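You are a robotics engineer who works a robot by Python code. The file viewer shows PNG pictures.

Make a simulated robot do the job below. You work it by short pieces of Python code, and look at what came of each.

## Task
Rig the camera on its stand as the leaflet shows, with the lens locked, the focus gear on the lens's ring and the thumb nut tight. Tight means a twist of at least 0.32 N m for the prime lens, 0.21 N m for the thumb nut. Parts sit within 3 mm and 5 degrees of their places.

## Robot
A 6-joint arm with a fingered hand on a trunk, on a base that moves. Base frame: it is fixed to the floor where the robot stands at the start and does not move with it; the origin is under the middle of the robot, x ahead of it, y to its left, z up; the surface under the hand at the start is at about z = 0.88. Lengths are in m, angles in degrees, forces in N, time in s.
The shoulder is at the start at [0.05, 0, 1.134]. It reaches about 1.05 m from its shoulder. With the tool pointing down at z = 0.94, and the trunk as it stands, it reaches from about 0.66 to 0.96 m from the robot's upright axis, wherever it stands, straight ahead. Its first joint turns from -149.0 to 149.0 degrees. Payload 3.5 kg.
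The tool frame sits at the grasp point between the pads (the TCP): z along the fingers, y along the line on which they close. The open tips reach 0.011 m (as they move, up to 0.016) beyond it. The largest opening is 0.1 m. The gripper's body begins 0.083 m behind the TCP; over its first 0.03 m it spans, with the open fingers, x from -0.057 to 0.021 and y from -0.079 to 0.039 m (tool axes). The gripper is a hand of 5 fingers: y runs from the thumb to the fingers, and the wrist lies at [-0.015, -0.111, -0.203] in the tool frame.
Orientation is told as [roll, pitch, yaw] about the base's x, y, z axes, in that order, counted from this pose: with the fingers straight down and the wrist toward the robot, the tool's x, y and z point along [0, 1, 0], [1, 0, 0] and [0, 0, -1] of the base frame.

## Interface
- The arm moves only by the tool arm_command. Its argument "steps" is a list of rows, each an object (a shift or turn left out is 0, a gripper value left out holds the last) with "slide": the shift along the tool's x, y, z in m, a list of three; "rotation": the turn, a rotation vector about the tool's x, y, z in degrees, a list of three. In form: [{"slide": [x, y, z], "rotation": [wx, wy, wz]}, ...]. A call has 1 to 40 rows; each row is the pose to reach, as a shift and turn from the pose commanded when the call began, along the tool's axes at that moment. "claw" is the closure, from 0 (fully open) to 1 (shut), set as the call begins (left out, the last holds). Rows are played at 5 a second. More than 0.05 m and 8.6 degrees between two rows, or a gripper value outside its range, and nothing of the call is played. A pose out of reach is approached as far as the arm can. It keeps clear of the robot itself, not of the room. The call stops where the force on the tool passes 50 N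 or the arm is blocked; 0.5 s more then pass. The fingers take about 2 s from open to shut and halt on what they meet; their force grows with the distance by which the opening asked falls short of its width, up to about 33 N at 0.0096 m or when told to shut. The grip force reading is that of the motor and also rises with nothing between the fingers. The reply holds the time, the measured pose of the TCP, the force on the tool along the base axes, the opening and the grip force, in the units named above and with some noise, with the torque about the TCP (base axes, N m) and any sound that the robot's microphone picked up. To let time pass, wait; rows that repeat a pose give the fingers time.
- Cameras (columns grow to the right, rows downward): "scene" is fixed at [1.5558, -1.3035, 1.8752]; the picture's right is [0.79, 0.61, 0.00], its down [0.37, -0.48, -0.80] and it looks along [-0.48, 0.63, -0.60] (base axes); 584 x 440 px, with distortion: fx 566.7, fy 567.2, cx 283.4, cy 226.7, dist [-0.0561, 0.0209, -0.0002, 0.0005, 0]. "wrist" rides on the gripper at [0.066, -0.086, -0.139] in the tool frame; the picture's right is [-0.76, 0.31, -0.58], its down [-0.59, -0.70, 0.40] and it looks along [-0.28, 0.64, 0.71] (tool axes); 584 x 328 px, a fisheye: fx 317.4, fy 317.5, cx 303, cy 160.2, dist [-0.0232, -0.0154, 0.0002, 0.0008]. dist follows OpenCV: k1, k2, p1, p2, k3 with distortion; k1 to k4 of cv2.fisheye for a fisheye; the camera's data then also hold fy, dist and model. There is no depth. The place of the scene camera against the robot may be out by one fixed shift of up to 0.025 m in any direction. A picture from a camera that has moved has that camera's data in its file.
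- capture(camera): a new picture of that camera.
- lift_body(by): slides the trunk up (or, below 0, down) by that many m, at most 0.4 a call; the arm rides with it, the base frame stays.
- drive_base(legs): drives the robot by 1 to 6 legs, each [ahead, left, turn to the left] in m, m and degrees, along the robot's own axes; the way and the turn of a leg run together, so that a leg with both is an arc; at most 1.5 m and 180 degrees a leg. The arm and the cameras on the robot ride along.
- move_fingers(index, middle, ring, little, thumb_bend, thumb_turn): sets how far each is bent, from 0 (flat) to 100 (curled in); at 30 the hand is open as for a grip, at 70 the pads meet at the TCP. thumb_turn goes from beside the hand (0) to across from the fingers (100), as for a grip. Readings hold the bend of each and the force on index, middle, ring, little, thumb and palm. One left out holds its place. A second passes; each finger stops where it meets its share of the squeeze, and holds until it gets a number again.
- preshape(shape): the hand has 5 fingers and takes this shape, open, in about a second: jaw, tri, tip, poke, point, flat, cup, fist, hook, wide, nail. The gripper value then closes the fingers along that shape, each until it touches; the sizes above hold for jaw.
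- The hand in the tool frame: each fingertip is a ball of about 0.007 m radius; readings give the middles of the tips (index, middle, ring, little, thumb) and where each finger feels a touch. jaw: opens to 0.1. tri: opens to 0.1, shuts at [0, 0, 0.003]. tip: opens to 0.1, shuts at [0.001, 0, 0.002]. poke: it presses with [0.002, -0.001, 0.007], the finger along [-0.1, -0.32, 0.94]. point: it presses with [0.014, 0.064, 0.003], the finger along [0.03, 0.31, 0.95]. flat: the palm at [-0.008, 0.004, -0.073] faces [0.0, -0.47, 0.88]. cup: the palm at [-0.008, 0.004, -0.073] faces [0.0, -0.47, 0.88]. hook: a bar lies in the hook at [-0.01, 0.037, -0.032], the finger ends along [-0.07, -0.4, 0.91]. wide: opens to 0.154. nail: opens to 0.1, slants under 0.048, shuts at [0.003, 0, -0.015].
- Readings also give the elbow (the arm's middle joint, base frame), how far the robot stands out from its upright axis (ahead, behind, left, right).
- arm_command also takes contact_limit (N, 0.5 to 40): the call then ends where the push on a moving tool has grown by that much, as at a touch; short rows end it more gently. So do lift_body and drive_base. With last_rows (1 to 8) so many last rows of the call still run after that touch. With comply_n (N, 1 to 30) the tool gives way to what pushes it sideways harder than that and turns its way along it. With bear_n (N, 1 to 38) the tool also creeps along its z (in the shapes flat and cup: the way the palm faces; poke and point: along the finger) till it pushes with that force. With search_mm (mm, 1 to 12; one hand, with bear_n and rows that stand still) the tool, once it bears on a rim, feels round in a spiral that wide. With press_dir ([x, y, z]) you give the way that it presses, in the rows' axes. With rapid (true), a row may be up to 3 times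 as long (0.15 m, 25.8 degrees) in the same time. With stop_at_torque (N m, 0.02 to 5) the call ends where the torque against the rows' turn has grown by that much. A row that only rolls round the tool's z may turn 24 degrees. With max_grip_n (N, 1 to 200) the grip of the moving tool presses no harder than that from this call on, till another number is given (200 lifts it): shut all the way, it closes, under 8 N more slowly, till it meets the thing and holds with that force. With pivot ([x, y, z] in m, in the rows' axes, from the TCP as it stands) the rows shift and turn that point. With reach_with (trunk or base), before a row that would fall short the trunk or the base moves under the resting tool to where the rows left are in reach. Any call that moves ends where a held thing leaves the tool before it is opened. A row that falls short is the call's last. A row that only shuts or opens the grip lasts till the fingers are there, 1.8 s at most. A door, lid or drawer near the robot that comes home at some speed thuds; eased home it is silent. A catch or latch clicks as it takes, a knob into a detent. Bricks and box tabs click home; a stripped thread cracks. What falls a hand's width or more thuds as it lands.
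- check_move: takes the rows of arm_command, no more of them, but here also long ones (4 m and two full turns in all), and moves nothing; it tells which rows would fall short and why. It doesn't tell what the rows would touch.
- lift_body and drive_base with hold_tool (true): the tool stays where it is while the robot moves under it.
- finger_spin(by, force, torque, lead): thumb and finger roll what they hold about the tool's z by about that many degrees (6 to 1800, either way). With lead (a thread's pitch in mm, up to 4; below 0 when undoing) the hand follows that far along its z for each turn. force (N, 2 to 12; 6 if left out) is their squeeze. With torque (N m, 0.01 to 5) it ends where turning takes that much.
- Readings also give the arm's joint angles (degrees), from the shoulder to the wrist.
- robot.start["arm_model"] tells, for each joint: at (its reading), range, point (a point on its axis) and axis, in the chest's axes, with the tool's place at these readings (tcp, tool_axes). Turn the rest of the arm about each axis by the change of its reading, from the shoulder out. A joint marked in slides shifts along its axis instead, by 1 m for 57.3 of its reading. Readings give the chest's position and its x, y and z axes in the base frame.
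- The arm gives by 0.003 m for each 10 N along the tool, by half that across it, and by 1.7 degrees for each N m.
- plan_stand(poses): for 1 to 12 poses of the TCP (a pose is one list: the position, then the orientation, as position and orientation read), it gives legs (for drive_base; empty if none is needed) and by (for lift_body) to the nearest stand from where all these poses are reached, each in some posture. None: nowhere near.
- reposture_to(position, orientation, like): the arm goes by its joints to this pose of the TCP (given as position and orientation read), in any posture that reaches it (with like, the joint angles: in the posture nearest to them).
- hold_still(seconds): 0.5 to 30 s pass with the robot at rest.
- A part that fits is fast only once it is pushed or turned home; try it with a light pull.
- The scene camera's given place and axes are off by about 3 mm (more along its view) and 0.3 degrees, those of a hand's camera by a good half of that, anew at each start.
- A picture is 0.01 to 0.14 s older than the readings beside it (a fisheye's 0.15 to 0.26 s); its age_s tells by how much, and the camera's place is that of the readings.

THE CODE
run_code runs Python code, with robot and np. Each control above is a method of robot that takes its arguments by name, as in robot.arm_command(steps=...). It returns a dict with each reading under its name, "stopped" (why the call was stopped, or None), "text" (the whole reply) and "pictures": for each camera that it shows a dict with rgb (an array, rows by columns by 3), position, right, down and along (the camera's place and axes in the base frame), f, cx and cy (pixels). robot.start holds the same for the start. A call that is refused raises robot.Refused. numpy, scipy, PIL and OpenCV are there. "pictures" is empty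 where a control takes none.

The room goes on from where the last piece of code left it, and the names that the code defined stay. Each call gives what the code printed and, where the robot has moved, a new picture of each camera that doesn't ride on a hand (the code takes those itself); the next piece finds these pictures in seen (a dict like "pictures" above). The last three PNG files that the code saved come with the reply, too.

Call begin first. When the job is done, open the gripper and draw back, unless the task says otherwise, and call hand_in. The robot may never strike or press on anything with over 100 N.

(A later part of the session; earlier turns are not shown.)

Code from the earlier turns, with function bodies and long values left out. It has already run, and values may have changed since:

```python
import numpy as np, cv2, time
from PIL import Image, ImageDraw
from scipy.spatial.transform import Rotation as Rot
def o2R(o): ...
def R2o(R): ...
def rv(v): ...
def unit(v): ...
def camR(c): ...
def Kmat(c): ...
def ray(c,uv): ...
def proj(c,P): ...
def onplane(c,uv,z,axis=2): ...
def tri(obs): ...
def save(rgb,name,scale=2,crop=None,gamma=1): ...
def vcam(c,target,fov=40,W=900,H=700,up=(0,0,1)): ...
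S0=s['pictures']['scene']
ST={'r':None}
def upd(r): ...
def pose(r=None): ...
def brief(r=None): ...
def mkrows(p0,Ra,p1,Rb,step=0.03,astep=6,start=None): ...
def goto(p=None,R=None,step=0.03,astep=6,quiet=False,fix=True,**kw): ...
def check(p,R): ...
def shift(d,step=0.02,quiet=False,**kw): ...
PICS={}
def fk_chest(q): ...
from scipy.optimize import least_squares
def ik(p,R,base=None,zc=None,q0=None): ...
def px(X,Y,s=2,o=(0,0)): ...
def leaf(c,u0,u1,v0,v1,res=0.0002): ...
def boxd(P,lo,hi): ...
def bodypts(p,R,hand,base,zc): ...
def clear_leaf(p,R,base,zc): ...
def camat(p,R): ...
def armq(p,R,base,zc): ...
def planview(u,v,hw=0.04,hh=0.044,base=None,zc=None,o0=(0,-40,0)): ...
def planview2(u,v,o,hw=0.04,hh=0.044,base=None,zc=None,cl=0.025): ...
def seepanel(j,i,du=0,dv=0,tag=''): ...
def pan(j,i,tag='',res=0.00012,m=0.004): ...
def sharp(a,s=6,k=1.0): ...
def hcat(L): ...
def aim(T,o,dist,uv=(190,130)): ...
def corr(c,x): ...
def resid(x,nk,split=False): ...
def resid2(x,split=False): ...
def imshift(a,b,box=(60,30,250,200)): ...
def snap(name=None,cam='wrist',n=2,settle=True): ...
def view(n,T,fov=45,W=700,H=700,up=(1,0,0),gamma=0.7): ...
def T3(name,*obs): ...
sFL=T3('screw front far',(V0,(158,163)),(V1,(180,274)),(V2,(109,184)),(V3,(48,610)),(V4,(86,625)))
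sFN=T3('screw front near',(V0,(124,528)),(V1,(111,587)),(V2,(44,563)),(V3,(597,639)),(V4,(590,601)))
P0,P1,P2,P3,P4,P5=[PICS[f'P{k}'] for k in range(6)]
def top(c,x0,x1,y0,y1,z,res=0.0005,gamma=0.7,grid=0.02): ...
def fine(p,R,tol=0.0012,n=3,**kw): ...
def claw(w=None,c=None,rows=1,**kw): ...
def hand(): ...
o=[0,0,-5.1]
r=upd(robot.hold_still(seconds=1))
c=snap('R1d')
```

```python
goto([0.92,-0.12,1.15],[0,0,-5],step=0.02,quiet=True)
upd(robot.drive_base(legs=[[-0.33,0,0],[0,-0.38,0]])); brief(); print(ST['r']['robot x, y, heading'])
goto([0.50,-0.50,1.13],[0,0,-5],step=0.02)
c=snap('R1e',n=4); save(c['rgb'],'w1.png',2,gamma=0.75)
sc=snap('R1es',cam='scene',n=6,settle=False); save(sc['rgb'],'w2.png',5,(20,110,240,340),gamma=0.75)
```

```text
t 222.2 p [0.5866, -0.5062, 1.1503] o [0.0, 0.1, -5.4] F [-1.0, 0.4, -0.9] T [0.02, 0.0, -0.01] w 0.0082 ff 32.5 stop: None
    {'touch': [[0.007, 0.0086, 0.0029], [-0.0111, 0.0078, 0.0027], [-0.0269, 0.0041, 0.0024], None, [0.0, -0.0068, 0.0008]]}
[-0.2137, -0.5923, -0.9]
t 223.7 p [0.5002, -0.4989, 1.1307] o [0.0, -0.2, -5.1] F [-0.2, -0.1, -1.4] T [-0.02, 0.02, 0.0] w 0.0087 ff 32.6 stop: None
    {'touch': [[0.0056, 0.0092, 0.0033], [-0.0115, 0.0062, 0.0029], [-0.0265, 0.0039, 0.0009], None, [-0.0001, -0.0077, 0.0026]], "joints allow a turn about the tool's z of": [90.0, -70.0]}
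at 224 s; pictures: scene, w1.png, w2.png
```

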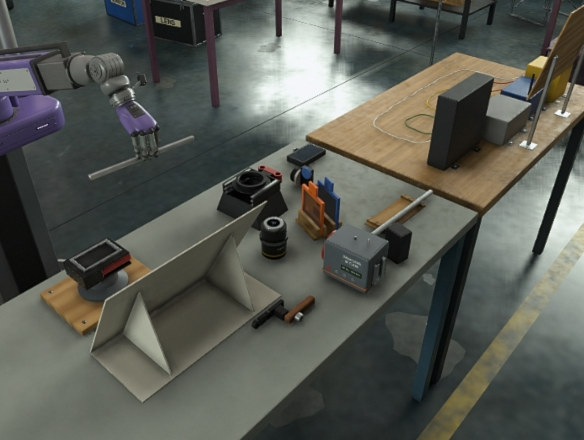

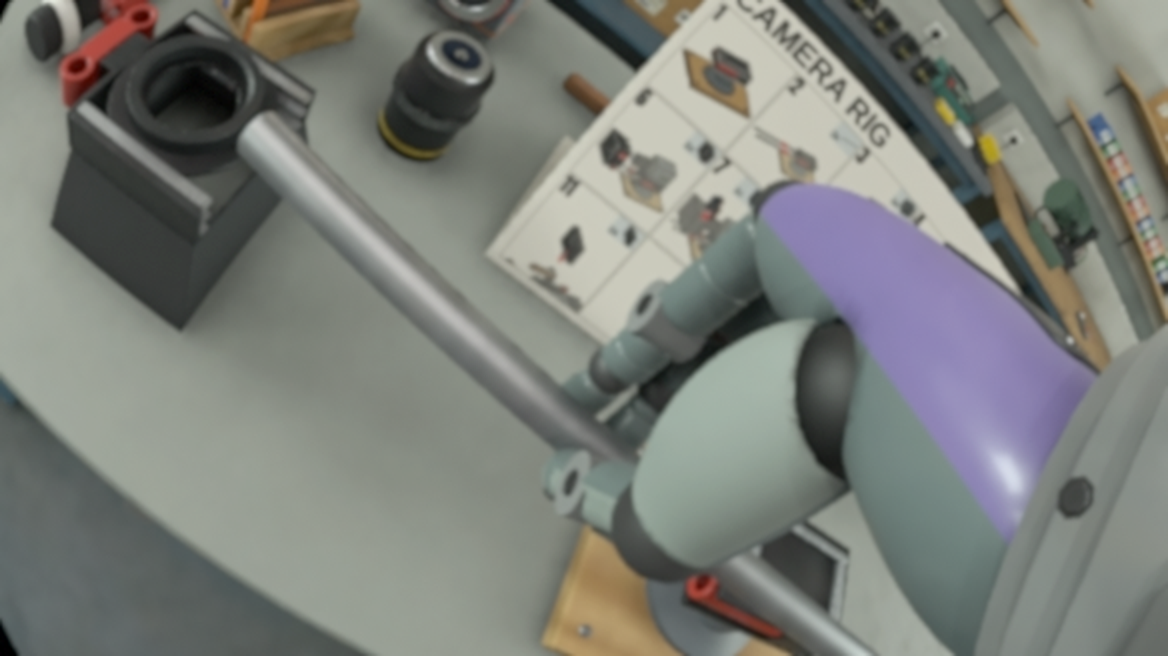

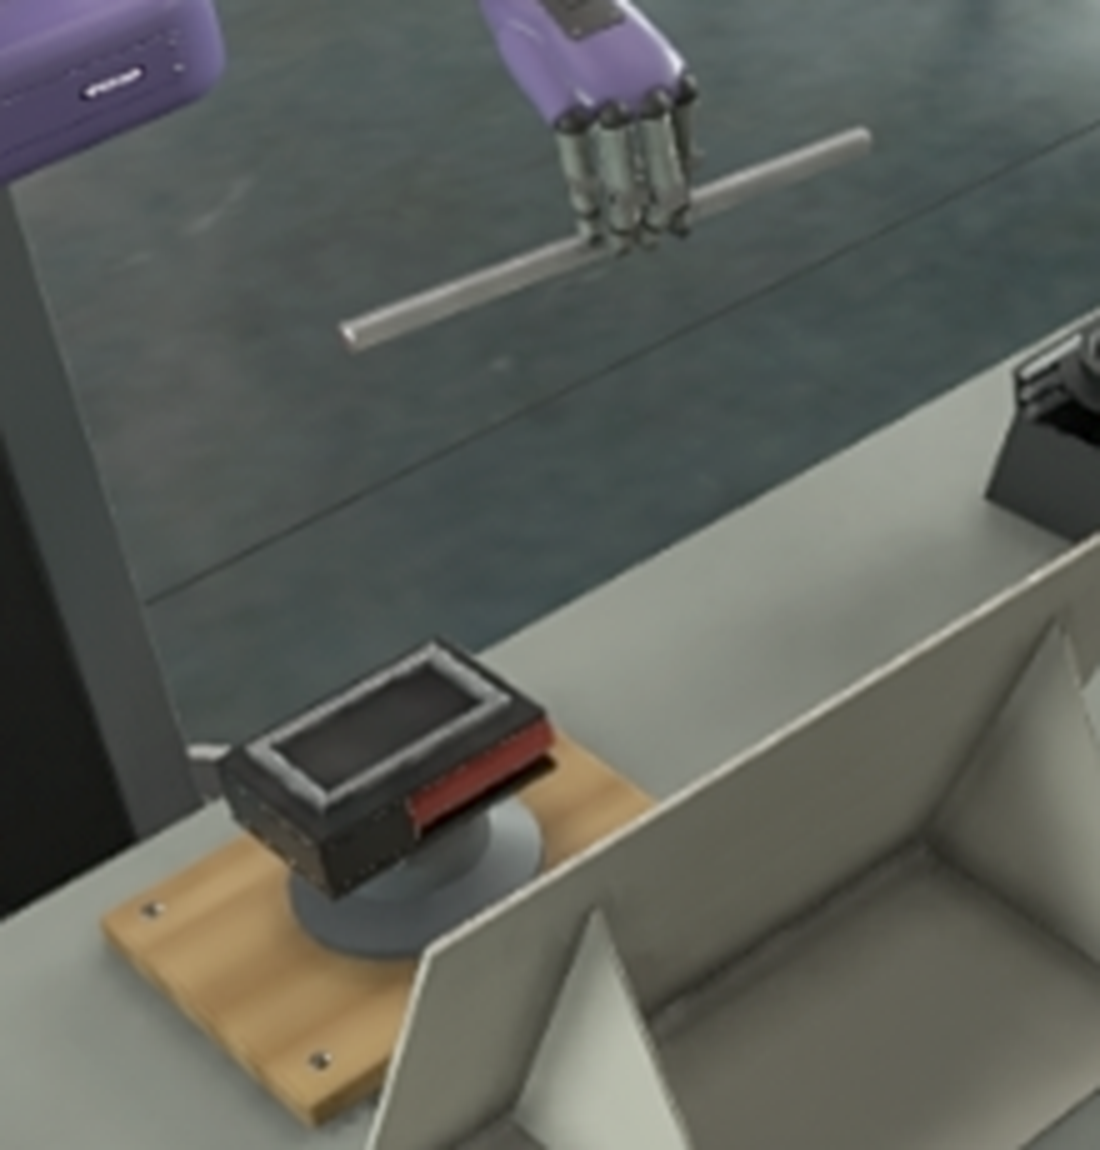

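```python
lt=T3('lens top',(PICS['a1'],px(366,33)),(PICS['a2'],px(503,160)),(P0,px(596,263)),(PICS['R1e'],px(461,52)))
mc=T3('matte corner',(PICS['a1'],px(108,237)),(PICS['a2'],px(246,398)),(P0,px(293,565)),(PICS['R1e'],px(182,329)))
f5=lambda X,Y:px(X,Y,5,(20,110)); f4=lambda X,Y:px(X,Y,4,(190,120))
KP=[([0.5304,-0.8101,0.9955],f5(245,752)),([0.5947,-0.8158,0.995],f5(324,808)),([0.6021,-0.71,0.995],f5(510,698)),([0.5382,-0.7052,0.995],f5(435,645)),([0.4843,-0.857,0.9],f5(153,908)),([0.6334,-0.8677,0.9],f5(320,1059)),
([1.0284,-0.3378,1.0055],f4(661,468)),([1.030,0.110,0.904],f4(966,285)),([0.9857,0.114,0.904],f4(915,263)),(lt,f4(334,410)),(mc,f4(108,357))]
KX=np.array([k[0] for k in KP]); KU=np.array([k[1] for k in KP])
f=lambda x:np.r_[(proj(corr(S0,x),KX)-KU).ravel()/0.4,x[:3]/12,x[3:]/0.3]
sS=least_squares(f,np.zeros(6)); GS=sS.x; print(GS); print((proj(corr(S0,GS),KX)-KU).round(2).T)
SCN=corr(S0,GS)
def scene(name=None,n=6):
    c=snap(None,'scene',n,settle=False); d=dict(SCN); d['rgb']=c['rgb']; d['tcp']=c['tcp']
    if name: PICS[name]=d
    return d
def ptline(c,uv,P,D):
    # signed distance (m) between pixel ray and line
    d=ray(c,uv); n=unit(np.cross(d,D)); return (np.array(c['position'])-P)@n
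def rodfit(c,sc,wc,wend,sends,x0=(0,0,0,0,0.128)):
    p,R=c['tcp']
    def line(x): return p+R@np.array([0,x[0],x[1]])/1000, R@unit([1,np.tan(np.radians(x[2])),np.tan(np.radians(x[3]))])
    def f(x):
        P,D=line(x); A=P+D*x[4]; B=A-D*0.3; off=x[5:7]
        return np.r_[[ptline(c,u,P,D)/0.0004 for u in wc],(proj(c,A)-wend)/1.5,(proj(sc,A)+off-sends[0])/[0.5,0.3],(proj(sc,B)+off-sends[1])/[0.5,0.3],off/0.6,x[0]/1.5,(x[1]-1)/2]
    s=least_squares(f,np.r_[x0,0,0]); x=s.x; print(x.round(3),s.fun.round(1))
    P,D=line(x); Dt=R.T@D; At=R.T@(P+D*x[4]-p); return At-Dt*0.3,Dt
sc=dict(SCN); sc['rgb']=PICS['R1es']['rgb']
tipT,dirT=rodfit(PICS['R1e'],sc,[px(280,162),px(400,281),px(520,386),px(610,450),px(770,588),px(845,645)],px(256,135),[f5(867,137),f5(347,336)])
print(tipT,dirT)
def overlay(c,polys,name=None,scale=2,gamma=0.75,crop=None,col=(255,255,0)):
    a=(255*(c['rgb']/255.)**gamma).astype(np.uint8); o=np.zeros(2)
    if crop: a=a[crop[1]:crop[3],crop[0]:crop[2]]; o=np.array(crop[:2])
    a=cv2.resize(a,None,fx=scale,fy=scale,interpolation=cv2.INTER_CUBIC)
    for P in polys:
        P=np.array(P,float).reshape(-1,3)
        if len(P)==1:
            u=(proj(c,P)[0]-o+.5)*scale-.5; cv2.drawMarker(a,tuple(int(round(t)) for t in u),(0,255,255),cv2.MARKER_CROSS,12,1); continue
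        Q=np.concatenate([np.linspace(P[i],P[i+1],8) for i in range(len(P)-1)])
        u=(proj(c,Q)-o+.5)*scale-.5
        cv2.polylines(a,[np.round(u*16).astype(np.int32)],False,col,1,cv2.LINE_AA,4)
    if name: Image.fromarray(a).save(name)
    return a
def cyl(c,A,B,r):
    D=unit(B-A); w=np.array(c['position'])-A; w-=D*(w@D); L=np.linalg.norm(w); w/=L; n=np.cross(D,w); s=r/L
    return [np.array([A,B])+r*(w*s+sg*n*np.sqrt(1-s*s)) for sg in(1,-1)]+[circ(A,D,r),circ(B,D,r)]
def circ(C,N,r,n=24):
    N=unit(N); a=unit(np.cross(N,[0.1,0.2,0.97] if abs(N[2])<0.9 else [1,0,0])); b=np.cross(N,a); t=np.linspace(0,2*np.pi,n+1)[:,None]
    return np.array(C)+r*(a*np.cos(t)+b*np.sin(t))
c=PICS['R1e']; p,R=c['tcp']; B=p+R@tipT; A=B+R@dirT*0.3
overlay(c,cyl(c,A,B,0.0075),'w1.png',2.5); overlay(sc,cyl(sc,A,B,0.0075),'w2.png',8,crop=(80,120,210,200))
```

```text
lens top [ 0.8143 -0.3862  0.9771] [[-1.1, -0.1], [-0.2, 0.1], [1.3, -1.0], [0.5, 0.8]]
matte corner [ 0.5553 -0.3336  0.8826] [[-0.7, 0.8], [0.8, 0.2], [0.6, -0.3], [-0.7, -1.0]]
[-1.1721 11.9438 12.6767  0.0182 -0.1912  0.1115]
[[ 0.06 -1.04 -0.25 -0.46  0.39  0.62  0.2  -0.45 -0.24  0.76  0.4 ]
 [-0.89  0.4   0.42  0.03 -0.07 -0.41 -0.13 -0.29 -0.18  1.25 -0.12]]
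[-0.192  2.15   6.407 -0.162  0.127  0.691 -0.099] [-0.3 -2.5 -1.4  5.3 -0.4 -1.2 -0.8  0.  -1.4  0.3  0.5 -0.3  1.2 -0.2 -0.1  0.6]
[-0.1718 -0.0195  0.0026] [ 0.9937  0.1116 -0.0028]
at 224 s; pictures: w1.png, w2.png
```

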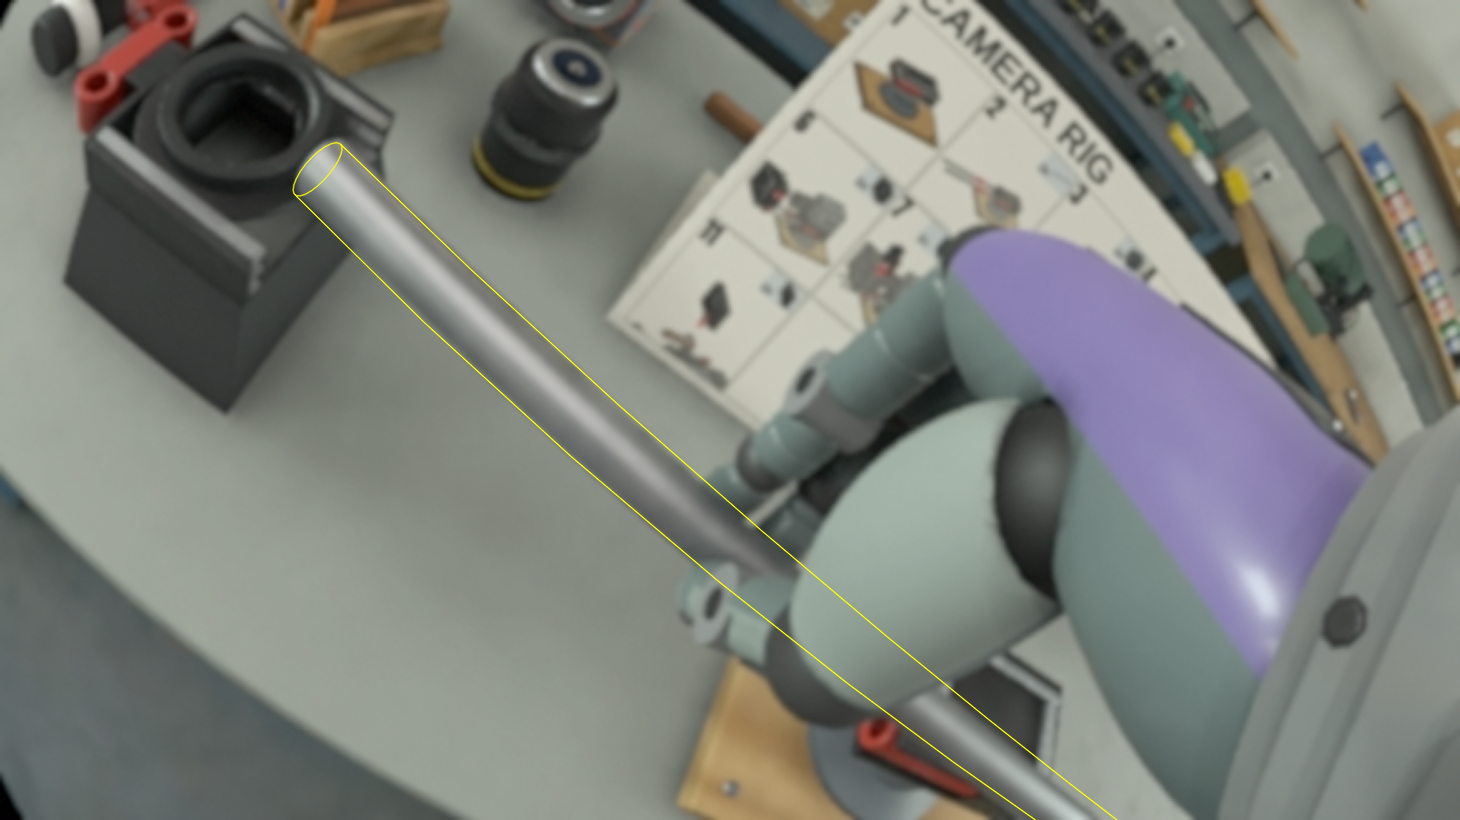

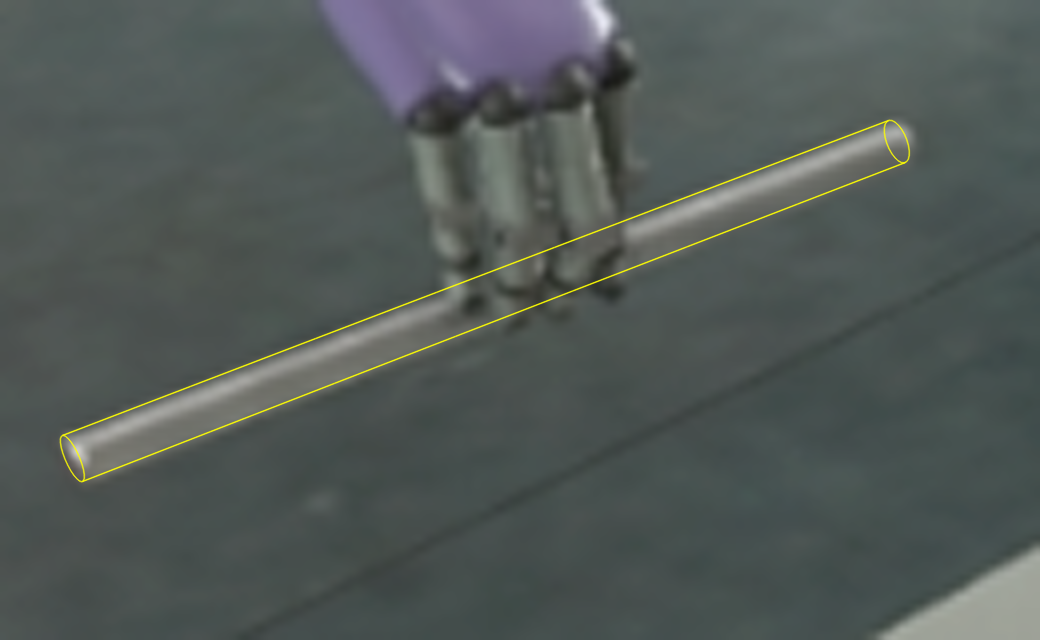

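```python
FW=np.array([np.sin(np.radians(4.1)),np.cos(np.radians(4.1)),0]); XW=np.array([FW[1],-FW[0],0]); ZW=np.array([0,0,1.])
SC=np.array([0.5661,-0.7601,0])
def S(f,x,z): return SC+FW*f+XW*x+ZW*z
def toS(P): d=np.array(P)-SC; return np.array([d@FW,d@XW,d@ZW])
def align(R,aT,aW):
    a=R@unit(aT); ax=np.cross(a,aW); ang=np.degrees(np.arctan2(np.linalg.norm(ax),a@aW)); return rv(unit(ax)*ang)@R
Rr=align(o2R([0,0,2]),dirT,FW); print(R2o(Rr))
ZR=0.9697
pt=S(0.066+0.015,0.03,ZR)-Rr@tipT; print(pt,ik(pt,Rr))
goto(pt+[0,0.01,0.08],Rr,step=0.02,quiet=True)
goto(pt+[0,0.005,0.0],Rr,step=0.02,contact_limit=3)
fine(pt,Rr,contact_limit=3)
c=snap('R1f',n=3); sc=scene('R1fs')
p,R=c['tcp']; B=p+R@tipT; A=B+R@dirT*0.3; print(toS(B),toS(A))
def rect(f0,f1,x0,x1,z): return np.array([S(f0,x0,z),S(f1,x0,z),S(f1,x1,z),S(f0,x1,z),S(f0,x0,z)])
STAND=[rect(-0.053,0.053,-0.032,0.032,0.995),circ(S(0.066,0.03,ZR),FW,0.0135),circ(S(0.066,-0.03,ZR),FW,0.0135),[sFL],[sFN]]
overlay(c,cyl(c,A,B,0.0075)+STAND,'w1.png',2.5); overlay(sc,cyl(sc,A,B,0.0075)+STAND,'w2.png',6,crop=(55,160,250,300))
```

```text
[-0.1599  0.0175  2.3074]
[ 0.6144 -0.509   0.9719] (array([ -6.6,  87.2,   0. ,  11. ,  -2.9, -50.3,   4.4]), True)
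t 229.8 p [0.6136, -0.5051, 0.9707] o [0.0, -0.1, 2.3] F [0.9, -0.8, -0.8] T [0.03, 0.0, 0.0] w 0.0081 ff 33.2 stop: None
    {'touch': [[0.0074, 0.0083, 0.0029], [-0.0099, 0.006, 0.0024], [-0.0276, 0.0043, 0.0017], None, [0.0001, -0.0069, 0.0019]], "joints allow a turn about the tool's z of": [110.0, -100.0]}
t 231.5 p [0.614, -0.51, 0.972] o [0.1, 0.0, 2.4] F [0.6, -0.2, -1.5] T [0.06, 0.02, -0.01] w 0.008 ff 32.9 stop: None
    {'touch': [[0.0071, 0.0078, 0.0026], [-0.0099, 0.0055, 0.0028], [-0.0256, 0.0033, 0.0021], None, [0.0006, -0.0072, 0.0024]], "joints allow a turn about the tool's z of": [110.0, -100.0]}
[0.0799 0.0297 0.9697] [0.3799 0.0295 0.9709]
at 232 s; pictures: scene, w1.png, w2.png
```

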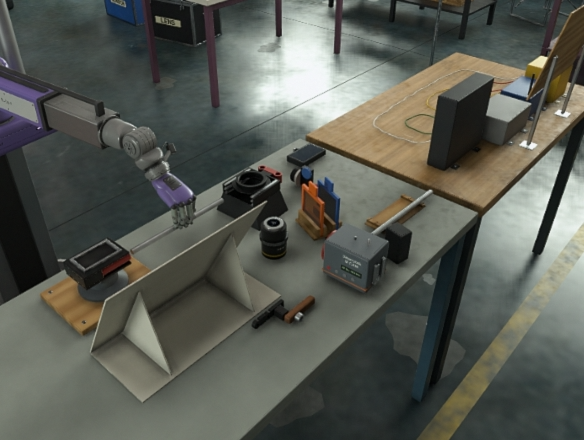

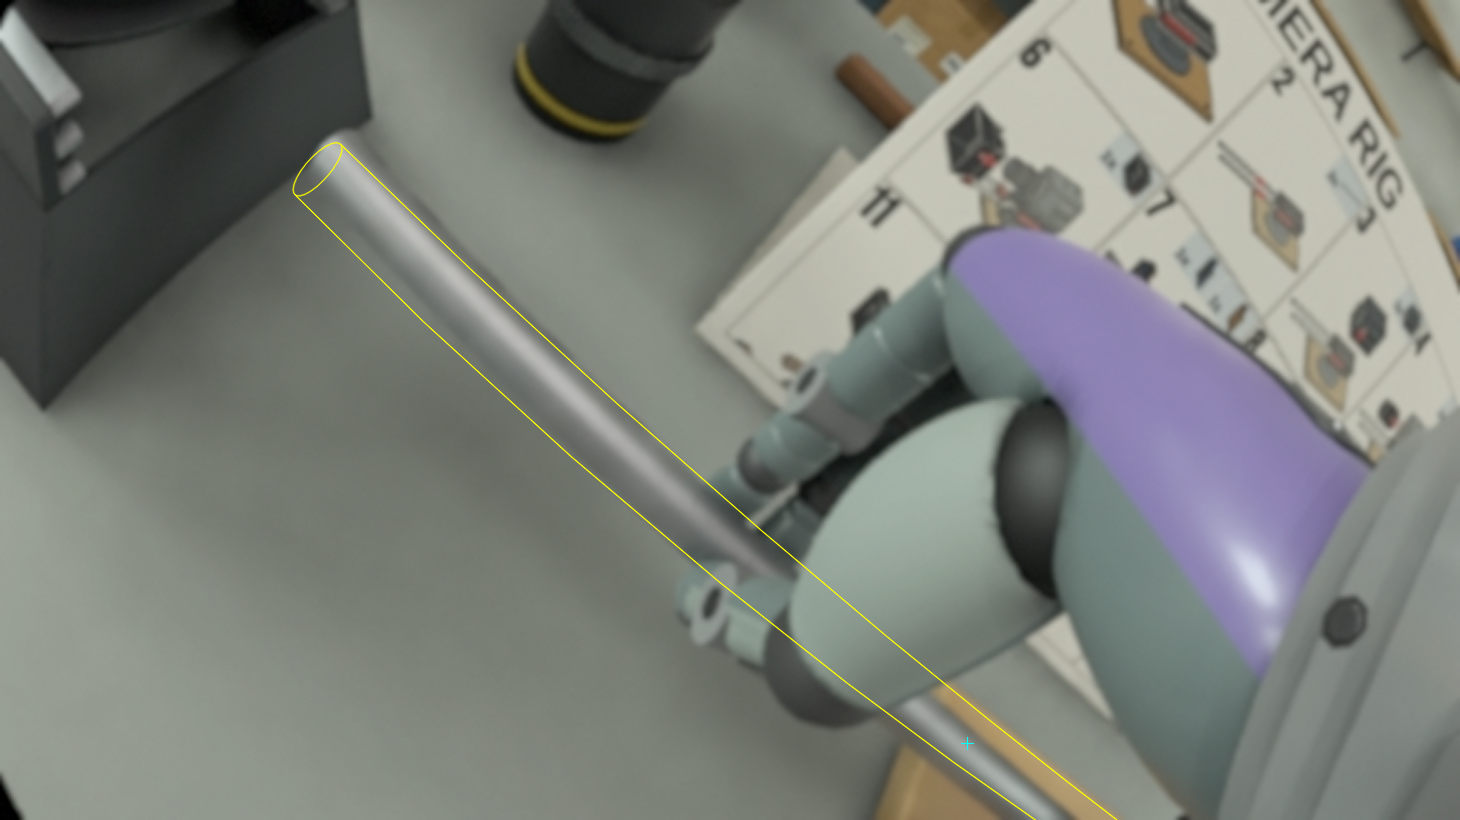

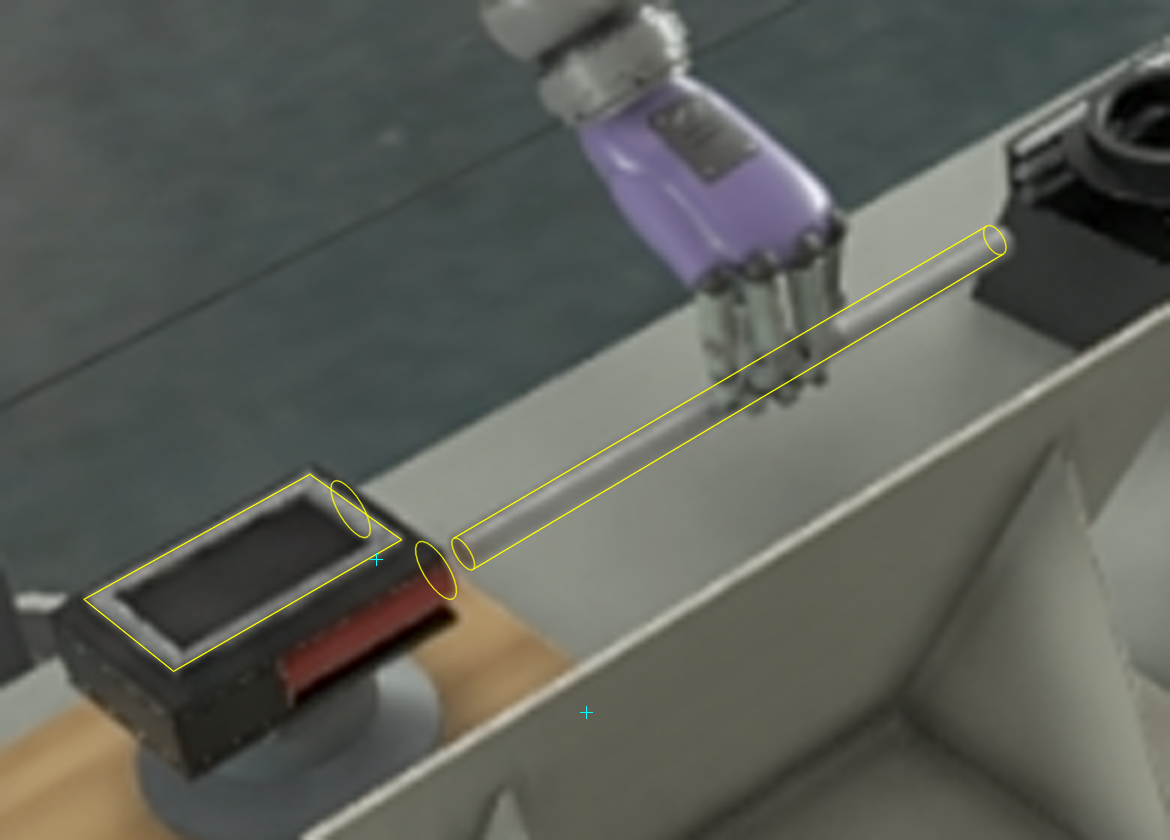

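```python
from scipy.ndimage import map_coordinates, gaussian_filter1d
def samp(c,P):
    uv=proj(c,P); a=c['rgb'].astype(np.float32)
    return np.stack([map_coordinates(a[...,k],[uv[:,1],uv[:,0]],order=1,mode='nearest') for k in range(3)],-1),uv
def rodstrip(c,B,D,ss,r=0.0075,W=0.02):
    w=np.array(c['position'])-B; w-=D*(w@D); n=unit(np.cross(D,w)); ts=np.arange(-W,W+1e-9,0.0002)
    P=B+ss[:,None,None]*D+ts[None,:,None]*n
    a,uv=samp(c,P.reshape(-1,3)); return a.reshape(len(ss),len(ts),3),ts,n
def rodmeas(c,tipT,dirT,show=None,segs=((0.065,0.08),(0.08,0.095),(0.095,0.11),(0.19,0.21),(0.21,0.23),(0.23,0.25),(0.25,0.27),(0.27,0.29))):
    p,R=c['tcp']; B=p+R@tipT; D=R@dirT; out=[]
    for s0,s1 in segs:
        a,ts,n=rodstrip(c,B,D,np.linspace(s0,s1,20)); m=a.mean(0)
        ch=(m[:,0]+m[:,2]-2*m[:,1]); g=np.abs(gaussian_filter1d(m,2,axis=0,order=1)).sum(1)/3+2*np.abs(gaussian_filter1d(ch,2,order=1))
        k=37; sc_=np.sqrt(g[:-2*k]*g[2*k:]); t=ts[k:-k]; sc_[np.abs(t)>0.006]=0; j=sc_.argmax(); out.append(((s0+s1)/2,t[j],sc_[j]))
    out=np.array(out)
    if show:
        a,ts,n=rodstrip(c,B,D,np.arange(0.04,0.31,0.0002)); a=np.ascontiguousarray(np.clip((a.transpose(1,0,2)-60)*1.8,0,255).astype(np.uint8)); a[[63,137],::8]=(255,255,0); Image.fromarray(a).save(show)
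    return out,R.T@n
for k in ('R1e','R1f'): print((rodmeas(PICS[k],tipT,dirT)[0]*[1000,1000,1]).round(1).T)
for i in range(2):
    robot.hold_still(seconds=1.5); c=snap(n=3); o,n=rodmeas(c,tipT,dirT,'w1.png'); print((o*[1000,1000,1]).round(1).T,n)
```

```text
[[ 72.5  87.5 102.5 200.  220.  240.  260.  280. ]
 [ -2.6  -4.4  -5.4  -0.2  -0.    0.4   0.6   3.6]
 [  5.8   5.6   4.8   6.3   5.4   5.3   4.8   2.2]]
[[ 72.5  87.5 102.5 200.  220.  240.  260.  280. ]
 [  1.   -4.4  -3.6   0.2   1.    1.8   2.6   3.6]
 [  3.7   3.3   2.5   3.    2.5   2.4   3.    1.9]]
[[ 72.5  87.5 102.5 200.  220.  240.  260.  280. ]
 [  1.   -4.4  -3.8   0.2   1.    2.    2.8   3.4]
 [  3.9   3.4   2.3   3.1   2.4   2.5   3.2   2.1]] [-0.0943  0.8261 -0.5556]
[[ 72.5  87.5 102.5 200.  220.  240.  260.  280. ]
 [ -5.4  -4.6   2.    0.2   1.2   2.2   3.    4. ]
 [  3.6   3.4   2.3   3.    2.7   2.4   3.    2.1]] [-0.0943  0.8261 -0.5556]
at 236 s; pictures: scene, w1.png
```

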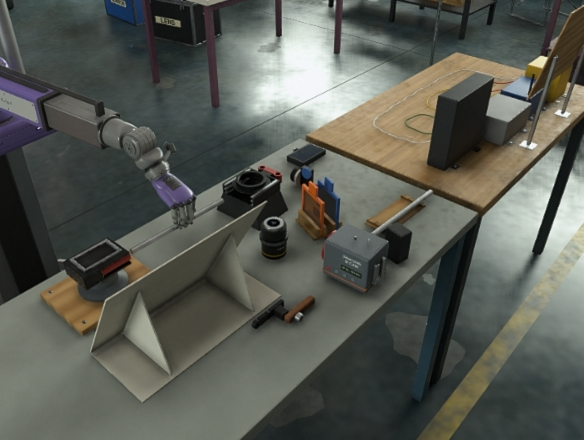

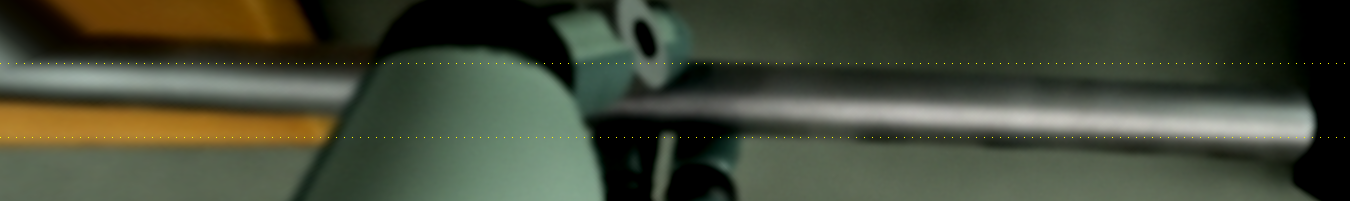

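```python
def strips(cs,tipT,dirT,name,s0=-0.09,s1=0.31):
    L=[]
    for c in cs:
        p,R=c['tcp']; B=p+R@tipT; D=R@dirT
        a,ts,n=rodstrip(c,B,D,np.arange(s0,s1,0.0003),W=0.024); print('n(tool)',R.T@n)
        a=a.transpose(1,0,2); a=np.ascontiguousarray(np.clip((a-30)*1.7,0,255).astype(np.uint8)); a[[83,157],::8]=(255,255,0); a[120,::16]=(0,255,255); a[::8,int(-s0/0.0003)]=(255,255,0); L.append(a)
    Image.fromarray(np.vstack(L)).save(name)
c=snap('R1g',n=2); sc=scene('R1gs',n=6)
sc0=dict(SCN); sc0['rgb']=PICS['R1es']['rgb']; sc0['tcp']=PICS['R1e']['tcp']; sc['tcp']=c['tcp']
strips([PICS['R1e'],sc0,c,sc],tipT,dirT,'w1.png')
```

```text
n(tool) [-0.0943  0.8261 -0.5556]
n(tool) [-0.0557  0.5173  0.854 ]
n(tool) [-0.0943  0.8261 -0.5556]
n(tool) [-0.0724  0.6635  0.7447]
at 237 s; pictures: scene, w1.png
```

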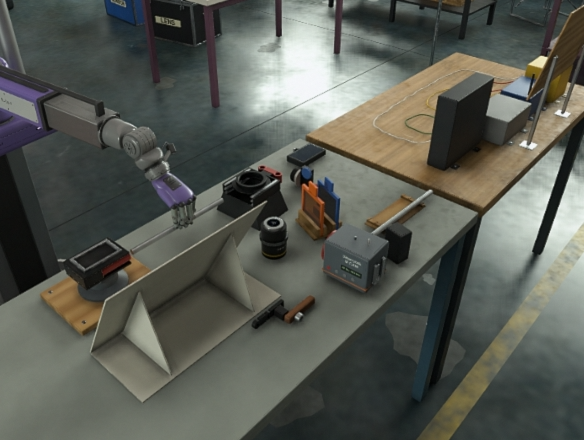

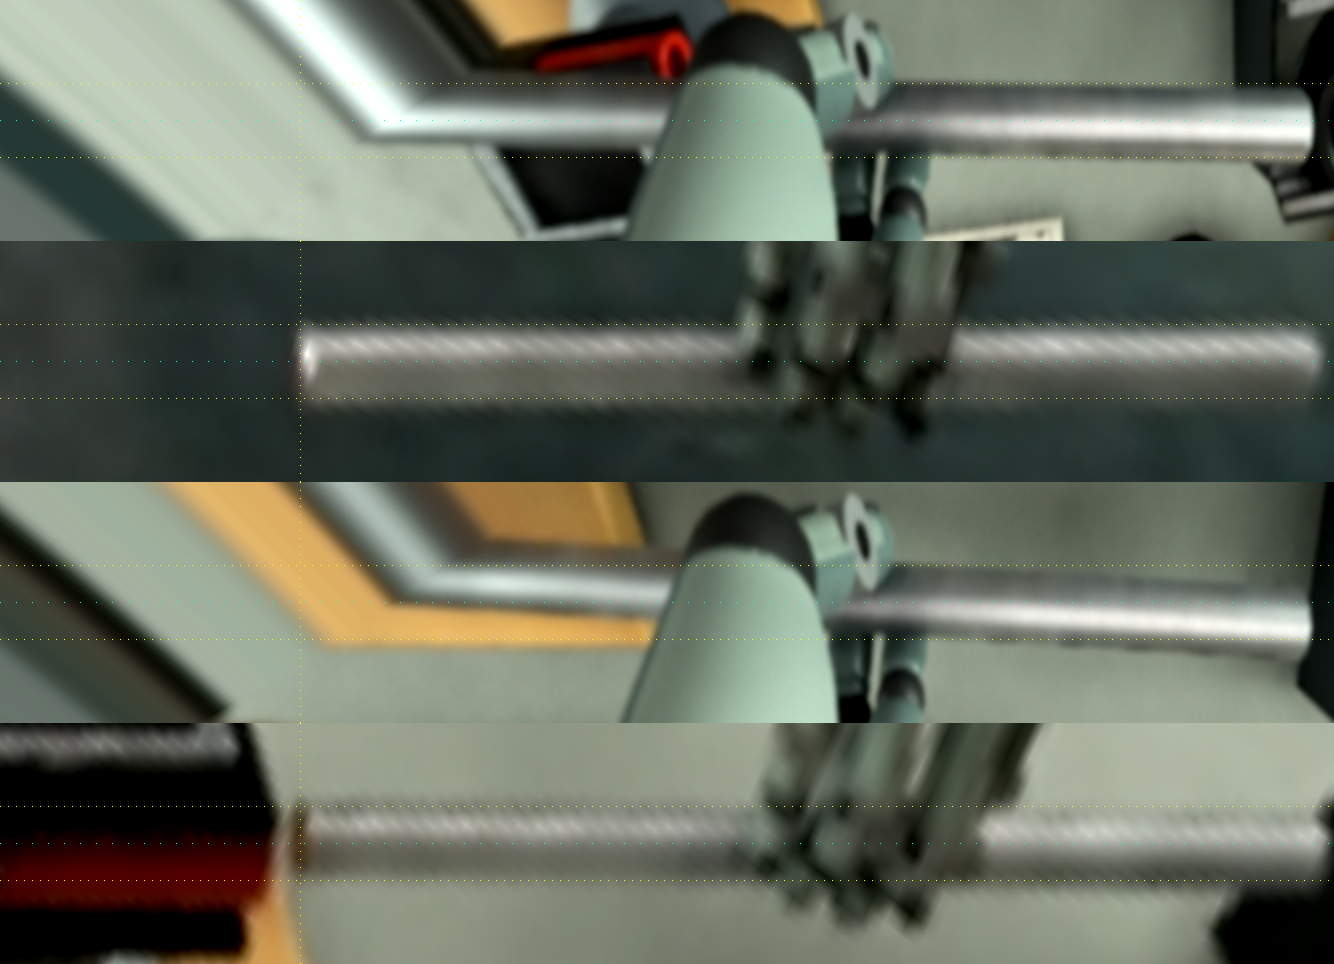

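```python
tip0,dir0=tipT.copy(),dirT.copy()
def rodnow(c,look=0.006):
    o,n=rodmeas(c,tip0,dir0,segs=((0.19,0.21),(0.21,0.23),(0.23,0.25),(0.25,0.27)))
    sl=np.sum((o[:,1]+0.0008)*(o[:,0]-0.172))/np.sum((o[:,0]-0.172)**2); print('slope',sl,o[:,1]*1000)
    sl+=look
    G_=tip0+dir0*0.172+np.array([0,-0.0005,0.0007]); D=unit(dir0+np.array([-0.1,0.89,-0.47])*sl)
    return G_-D*0.172,D
c=snap(n=1,settle=False); tipT,dirT=rodnow(c); print(tipT,dirT)
Rr=align(o2R([0,0,2]),dirT,FW); print(R2o(Rr))
pt=S(0.066+0.008,0.03,ZR)-Rr@tipT
fine(pt,Rr,n=2)
def tipS():
    p,R=pose(); return toS(p+R@tipT).round(4)
print(tipS())
r=shift(-FW*0.022,step=0.003,contact_limit=3); print(tipS())
c=snap('R1h',n=1); sc=scene(n=3); sc['tcp']=c['tcp']; brief()
strips([c,sc],tipT,dirT,'w1.png')
```

```text
slope 0.03907867494823816 [0.2 1.  2.  2.6]
[-0.1708 -0.0269  0.007 ] [ 0.9882  0.1516 -0.024 ]
[-1.3623  0.1771  4.6169]
t 237.6 p [0.6154, -0.5172, 0.9737] o [-1.0, -0.1, 4.8] F [0.4, -0.1, -1.4] T [0.02, 0.0, 0.01] w 0.0079 ff 33.1 stop: None
    {'touch': [[0.007, 0.0083, 0.0028], [-0.0113, 0.0067, 0.0025], [-0.0274, 0.0031, 0.0023], None, [0.0001, -0.0078, 0.0026]], "joints allow a turn about the tool's z of": [110.0, -100.0]}
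[0.0728 0.0317 0.9697]
t 239.3 p [0.6138, -0.525, 0.9746] o [-1.0, -0.1, 4.8] F [0.4, 1.3, -1.2] T [0.03, -0.01, 0.02] w 0.0079 ff 33.3 stop: stopped in row 6: the force on the tool changed by as much as was asked; the commanded pose now lies on the row's line, as far along as the tool got
    {'touch': [[0.0068, 0.0086, 0.0024], [-0.0106, 0.0057, 0.0023], [-0.0266, 0.0027, 0.002], None, [0.0002, -0.0065, 0.0021]], "joints allow a turn about the tool's z of": [110.0, -100.0], 'stopped in row 6': "the force on the tool changed by as much as was asked; the commanded pose now lies on the row's line, as far along as the tool got"}
[0.0649 0.0307 0.9706]
t 239.8 p [0.6138, -0.525, 0.9746] o [-1.0, -0.1, 4.8] F [0.8, 0.8, -0.2] T [0.02, 0.03, 0.01] w 0.0079 ff 32.9 stop: None
    {'mean force': [0.28, 1.74, -0.77], 'touch': [[0.0078, 0.0082, 0.0031], [-0.0107, 0.0066, 0.0024], [-0.0273, 0.0029, 0.0025], None, [-0.0004, -0.007, 0.0019]]}
n(tool) [-0.1386  0.8144 -0.5635]
n(tool) [-0.0831  0.6601  0.7466]
at 240 s; pictures: scene, w1.png
```

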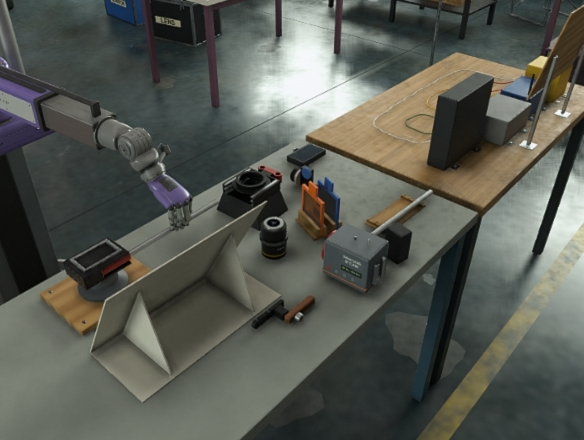

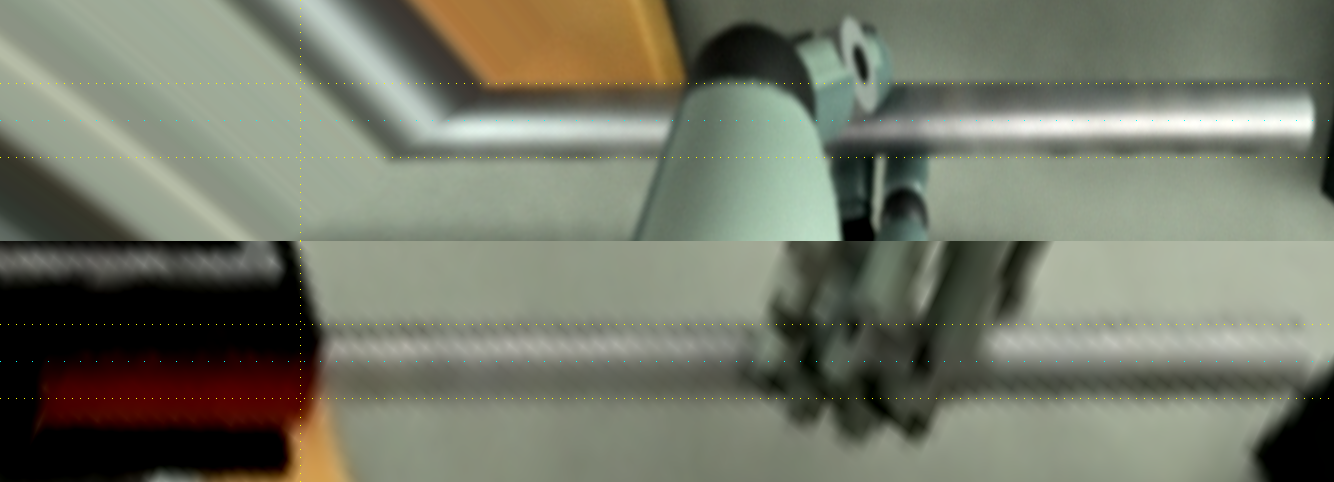

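```python
def brief(r=None):
    r=r or ST['r']
    print('t',r['t'],'p',r['position'],'o',r['orientation'],'F',r.get('mean force',r['contact_force']),'T',r['torque'],'w',r['gripper_width'],'ff',r['finger_force'],'STOP:'+r['stopped'][:110] if r['stopped'] else '')
    known=('stopped','t','position','orientation','contact_force','torque','gripper_width','finger_force','shape','bend','finger forces','fingertips','joint angles','elbow','trunk travel left (down, up)','robot x, y, heading','stands out','chest position','chest axes','pictures','text','touch','mean force',"joints allow a turn about the tool's z of")
    ex={k:v for k,v in r.items() if k not in known and not k.startswith('stopped in row')}
    if ex: print('   ',ex)
def path(ds,step=0.003,**kw):
    # world displacements (cumulative way points) from the commanded pose
    p0,Ra=pose(); rows=[]; last=np.zeros(3)
    for d in ds:
        d=np.array(d,float); rows+=mkrows(p0,Ra,p0+d,Ra,step,start=(p0+last,Ra)); last=d
    r=upd(robot.arm_command(steps=rows,**kw)); brief(); return r
lat=-XW*0.0012-ZW*0.0013
shift(FW*0.003+lat,step=0.004); print(tipS())
r=shift(-FW*0.016,step=0.002,contact_limit=4); print(tipS())
upd(robot.hold_still(seconds=0.5)); brief()
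```

```text
t 240.4 p [0.6132, -0.523, 0.9739] o [-1.0, -0.1, 4.8] F [0.2, -0.4, -0.5] T [0.01, 0.01, -0.01] w 0.0079 ff 33.2 
[0.0668 0.0299 0.9699]
t 242.5 p [0.6126, -0.5374, 0.9736] o [-1.0, -0.1, 4.8] F [-0.2, 0.3, -0.9] T [0.04, 0.04, -0.03] w 0.0079 ff 33.3 
[0.0524 0.0304 0.9696]
t 243.0 p [0.6126, -0.5372, 0.9735] o [-1.0, -0.1, 4.7] F [-0.01, -0.11, -0.57] T [0.02, 0.0, -0.03] w 0.0079 ff 32.9
at 243 s; pictures: scene
```

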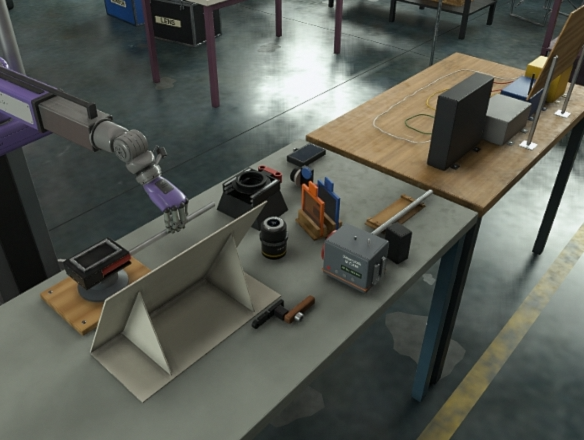

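```python
for i in range(4):
    r=shift(-FW*0.02,step=0.004,contact_limit=6); print(tipS())
    if r['stopped']: break
upd(robot.hold_still(seconds=0.5)); brief()
```

```text
t 244.4 p [0.6127, -0.5551, 0.9732] o [-1.0, -0.1, 4.7] F [-0.7, 0.8, -0.6] T [0.03, 0.0, -0.01] w 0.0079 ff 32.3 
[0.0348 0.0314 0.9692]
t 245.8 p [0.6096, -0.5785, 0.9735] o [-1.0, -0.1, 4.7] F [-1.1, 0.3, -0.7] T [0.01, 0.04, -0.05] w 0.0079 ff 33.4 
[0.0112 0.03   0.9695]
t 247.2 p [0.6077, -0.5967, 0.9746] o [-1.0, -0.1, 4.8] F [0.5, 2.6, -2.7] T [0.02, -0.01, -0.05] w 0.0079 ff 33.2 
[-0.0071  0.0297  0.9706]
t 248.7 p [0.6077, -0.6073, 0.9726] o [-1.0, -0.1, 4.8] F [-0.3, 3.2, -1.0] T [-0.03, 0.02, -0.01] w 0.0079 ff 33.5 STOP:stopped in row 5: the force on the tool changed by as much as was asked; the commanded pose now lies on the ro
[-0.0177  0.0305  0.9686]
t 249.2 p [0.6077, -0.6073, 0.9726] o [-1.0, -0.1, 4.8] F [0.42, 2.63, -0.23] T [-0.01, -0.02, -0.01] w 0.0079 ff 32.9
at 249 s; pictures: scene
```

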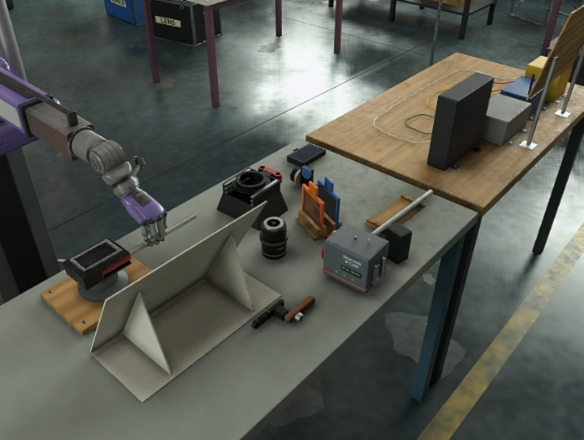

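```python
for i in range(3):
    r=shift(-FW*0.004,step=0.001,contact_limit=12); print(tipS())
    upd(robot.hold_still(seconds=0.5)); brief()
    if np.array(ST['r']['mean force'])@FW>12: break
c=snap('R1i',n=1); sc=scene(n=3); sc['tcp']=c['tcp']
strips([c,sc],tipT,dirT,'w1.png',s0=-0.03)
```

```text
t 250.5 p [0.608, -0.6069, 0.9742] o [-1.0, 0.0, 4.8] F [1.7, 10.0, 0.2] T [0.0, -0.02, -0.02] w 0.0079 ff 33.0 
[-0.0172  0.0308  0.9702]
t 251.0 p [0.6078, -0.6072, 0.974] o [-1.0, 0.0, 4.8] F [0.74, 11.2, -0.73] T [-0.01, 0.02, 0.01] w 0.0075 ff 32.9 
t 252.0 p [0.6074, -0.6095, 0.9733] o [-0.9, 0.0, 4.9] F [0.9, 17.3, 0.9] T [-0.01, 0.01, 0.02] w 0.0073 ff 33.2 
[-0.0199  0.0306  0.969 ]
t 252.5 p [0.6073, -0.6098, 0.9734] o [-0.9, 0.0, 4.9] F [0.42, 17.31, 0.3] T [0.01, 0.0, 0.04] w 0.0066 ff 33.0 
n(tool) [-0.1386  0.8144 -0.5635]
n(tool) [-0.0837  0.6631  0.7438]
at 253 s; pictures: scene, w1.png
```

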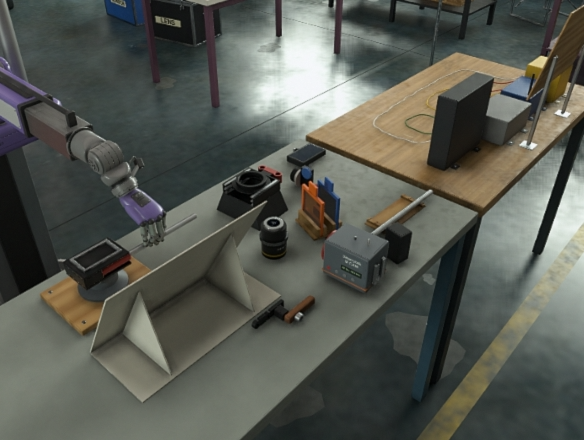

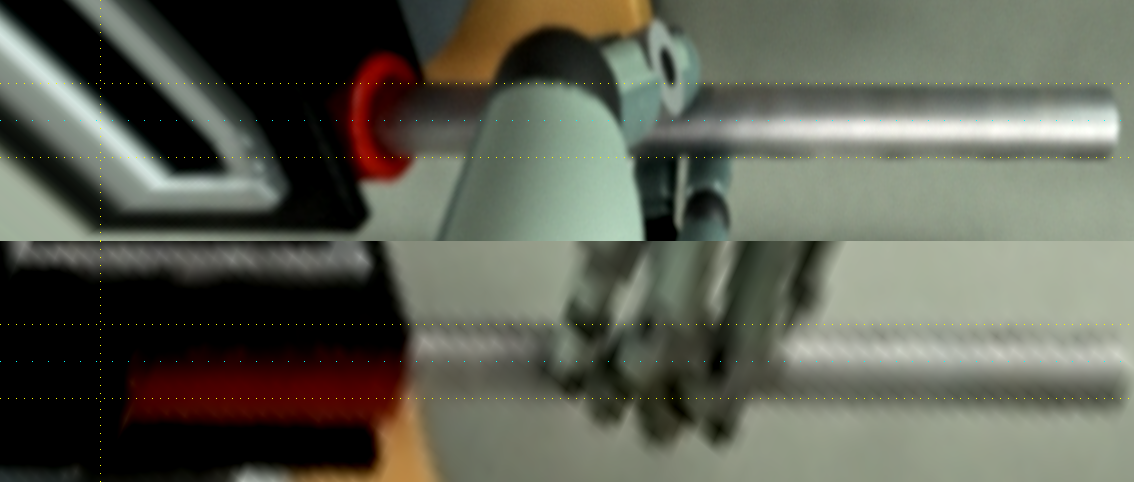

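```python
for i in range(5):
    r=shift(FW*0.002,step=0.001,quiet=True)
    upd(robot.hold_still(seconds=0.5)); brief(); print(tipS())
    if np.array(ST['r']['mean force'])@FW<-3: break
```

```text
t 254.4 p [0.6067, -0.6087, 0.9738] o [-1.0, 0.0, 4.9] F [1.56, 13.74, -0.3] T [0.0, -0.01, 0.03] w 0.0064 ff 33.3 
[-0.0191  0.0299  0.9698]
t 255.9 p [0.6078, -0.6079, 0.974] o [-1.0, 0.0, 4.8] F [1.14, 8.18, -0.31] T [-0.06, 0.0, -0.02] w 0.0065 ff 33.4 
[-0.0182  0.0306  0.97  ]
t 257.3 p [0.6078, -0.6075, 0.9739] o [-1.1, 0.0, 4.7] F [0.12, 4.22, -0.17] T [-0.04, 0.03, -0.07] w 0.0065 ff 33.2 
[-0.0179  0.0303  0.9702]
t 258.7 p [0.6086, -0.6068, 0.9725] o [-1.2, -0.1, 4.6] F [-2.42, 0.14, 0.05] T [-0.05, 0.02, -0.13] w 0.0065 ff 33.6 
[-0.0171  0.0307  0.9691]
t 260.4 p [0.608, -0.6035, 0.9741] o [-1.2, -0.1, 4.6] F [-0.86, -0.49, -0.01] T [-0.06, -0.02, -0.06] w 0.0067 ff 32.7 
[-0.0139  0.0299  0.9707]
at 260 s; pictures: scene
```

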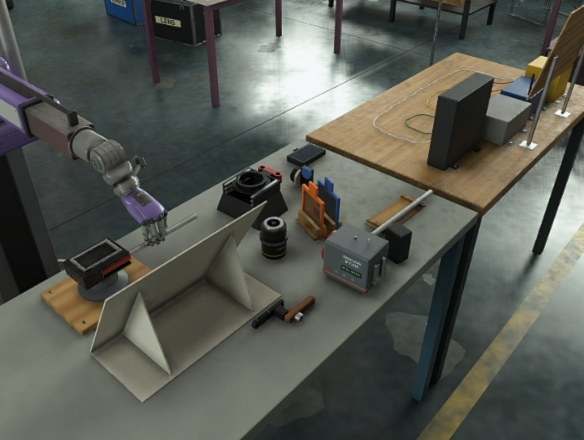

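```python
r=shift(-FW*0.008,step=0.001,contact_limit=10); print(tipS())
upd(robot.hold_still(seconds=0.5)); brief()
Fm=np.array(ST['r']['mean force'])@FW
claw(0.032,rows=2)
shift([0,0,0.06],step=0.01,contact_limit=4)
goto([0.60,-0.66,1.07],[0,10,-30],quiet=True)
c=snap('R1j',n=2); save(c['rgb'],'w1.png',2,gamma=0.75)
overlay(c,cyl(c,S(-0.015,0.03,ZR),S(0.285,0.03,ZR),0.0075)+STAND,'w1.png',2.5)
```

```text
t 262.5 p [0.6063, -0.6073, 0.9736] o [-1.1, 0.0, 4.8] F [0.5, 10.1, 1.8] T [-0.02, 0.01, -0.04] w 0.0067 ff 33.6 
[-0.0178  0.0291  0.9699]
t 263.0 p [0.6063, -0.6074, 0.9736] o [-1.1, 0.0, 4.8] F [-0.06, 9.76, 1.76] T [-0.06, 0.02, -0.03] w 0.0067 ff 33.0 
t 266.0 p [0.6059, -0.607, 0.9735] o [-1.1, 0.0, 4.8] F [-0.03, 0.12, 0.31] T [-0.01, -0.05, 0.0] w 0.0323 ff 0.1 
t 268.8 p [0.6058, -0.6123, 1.0333] o [-1.1, 0.0, 4.8] F [0.7, 0.4, 0.4] T [0.02, 0.01, -0.01] w 0.0323 ff 0.2
at 271 s; pictures: scene, w1.png
```

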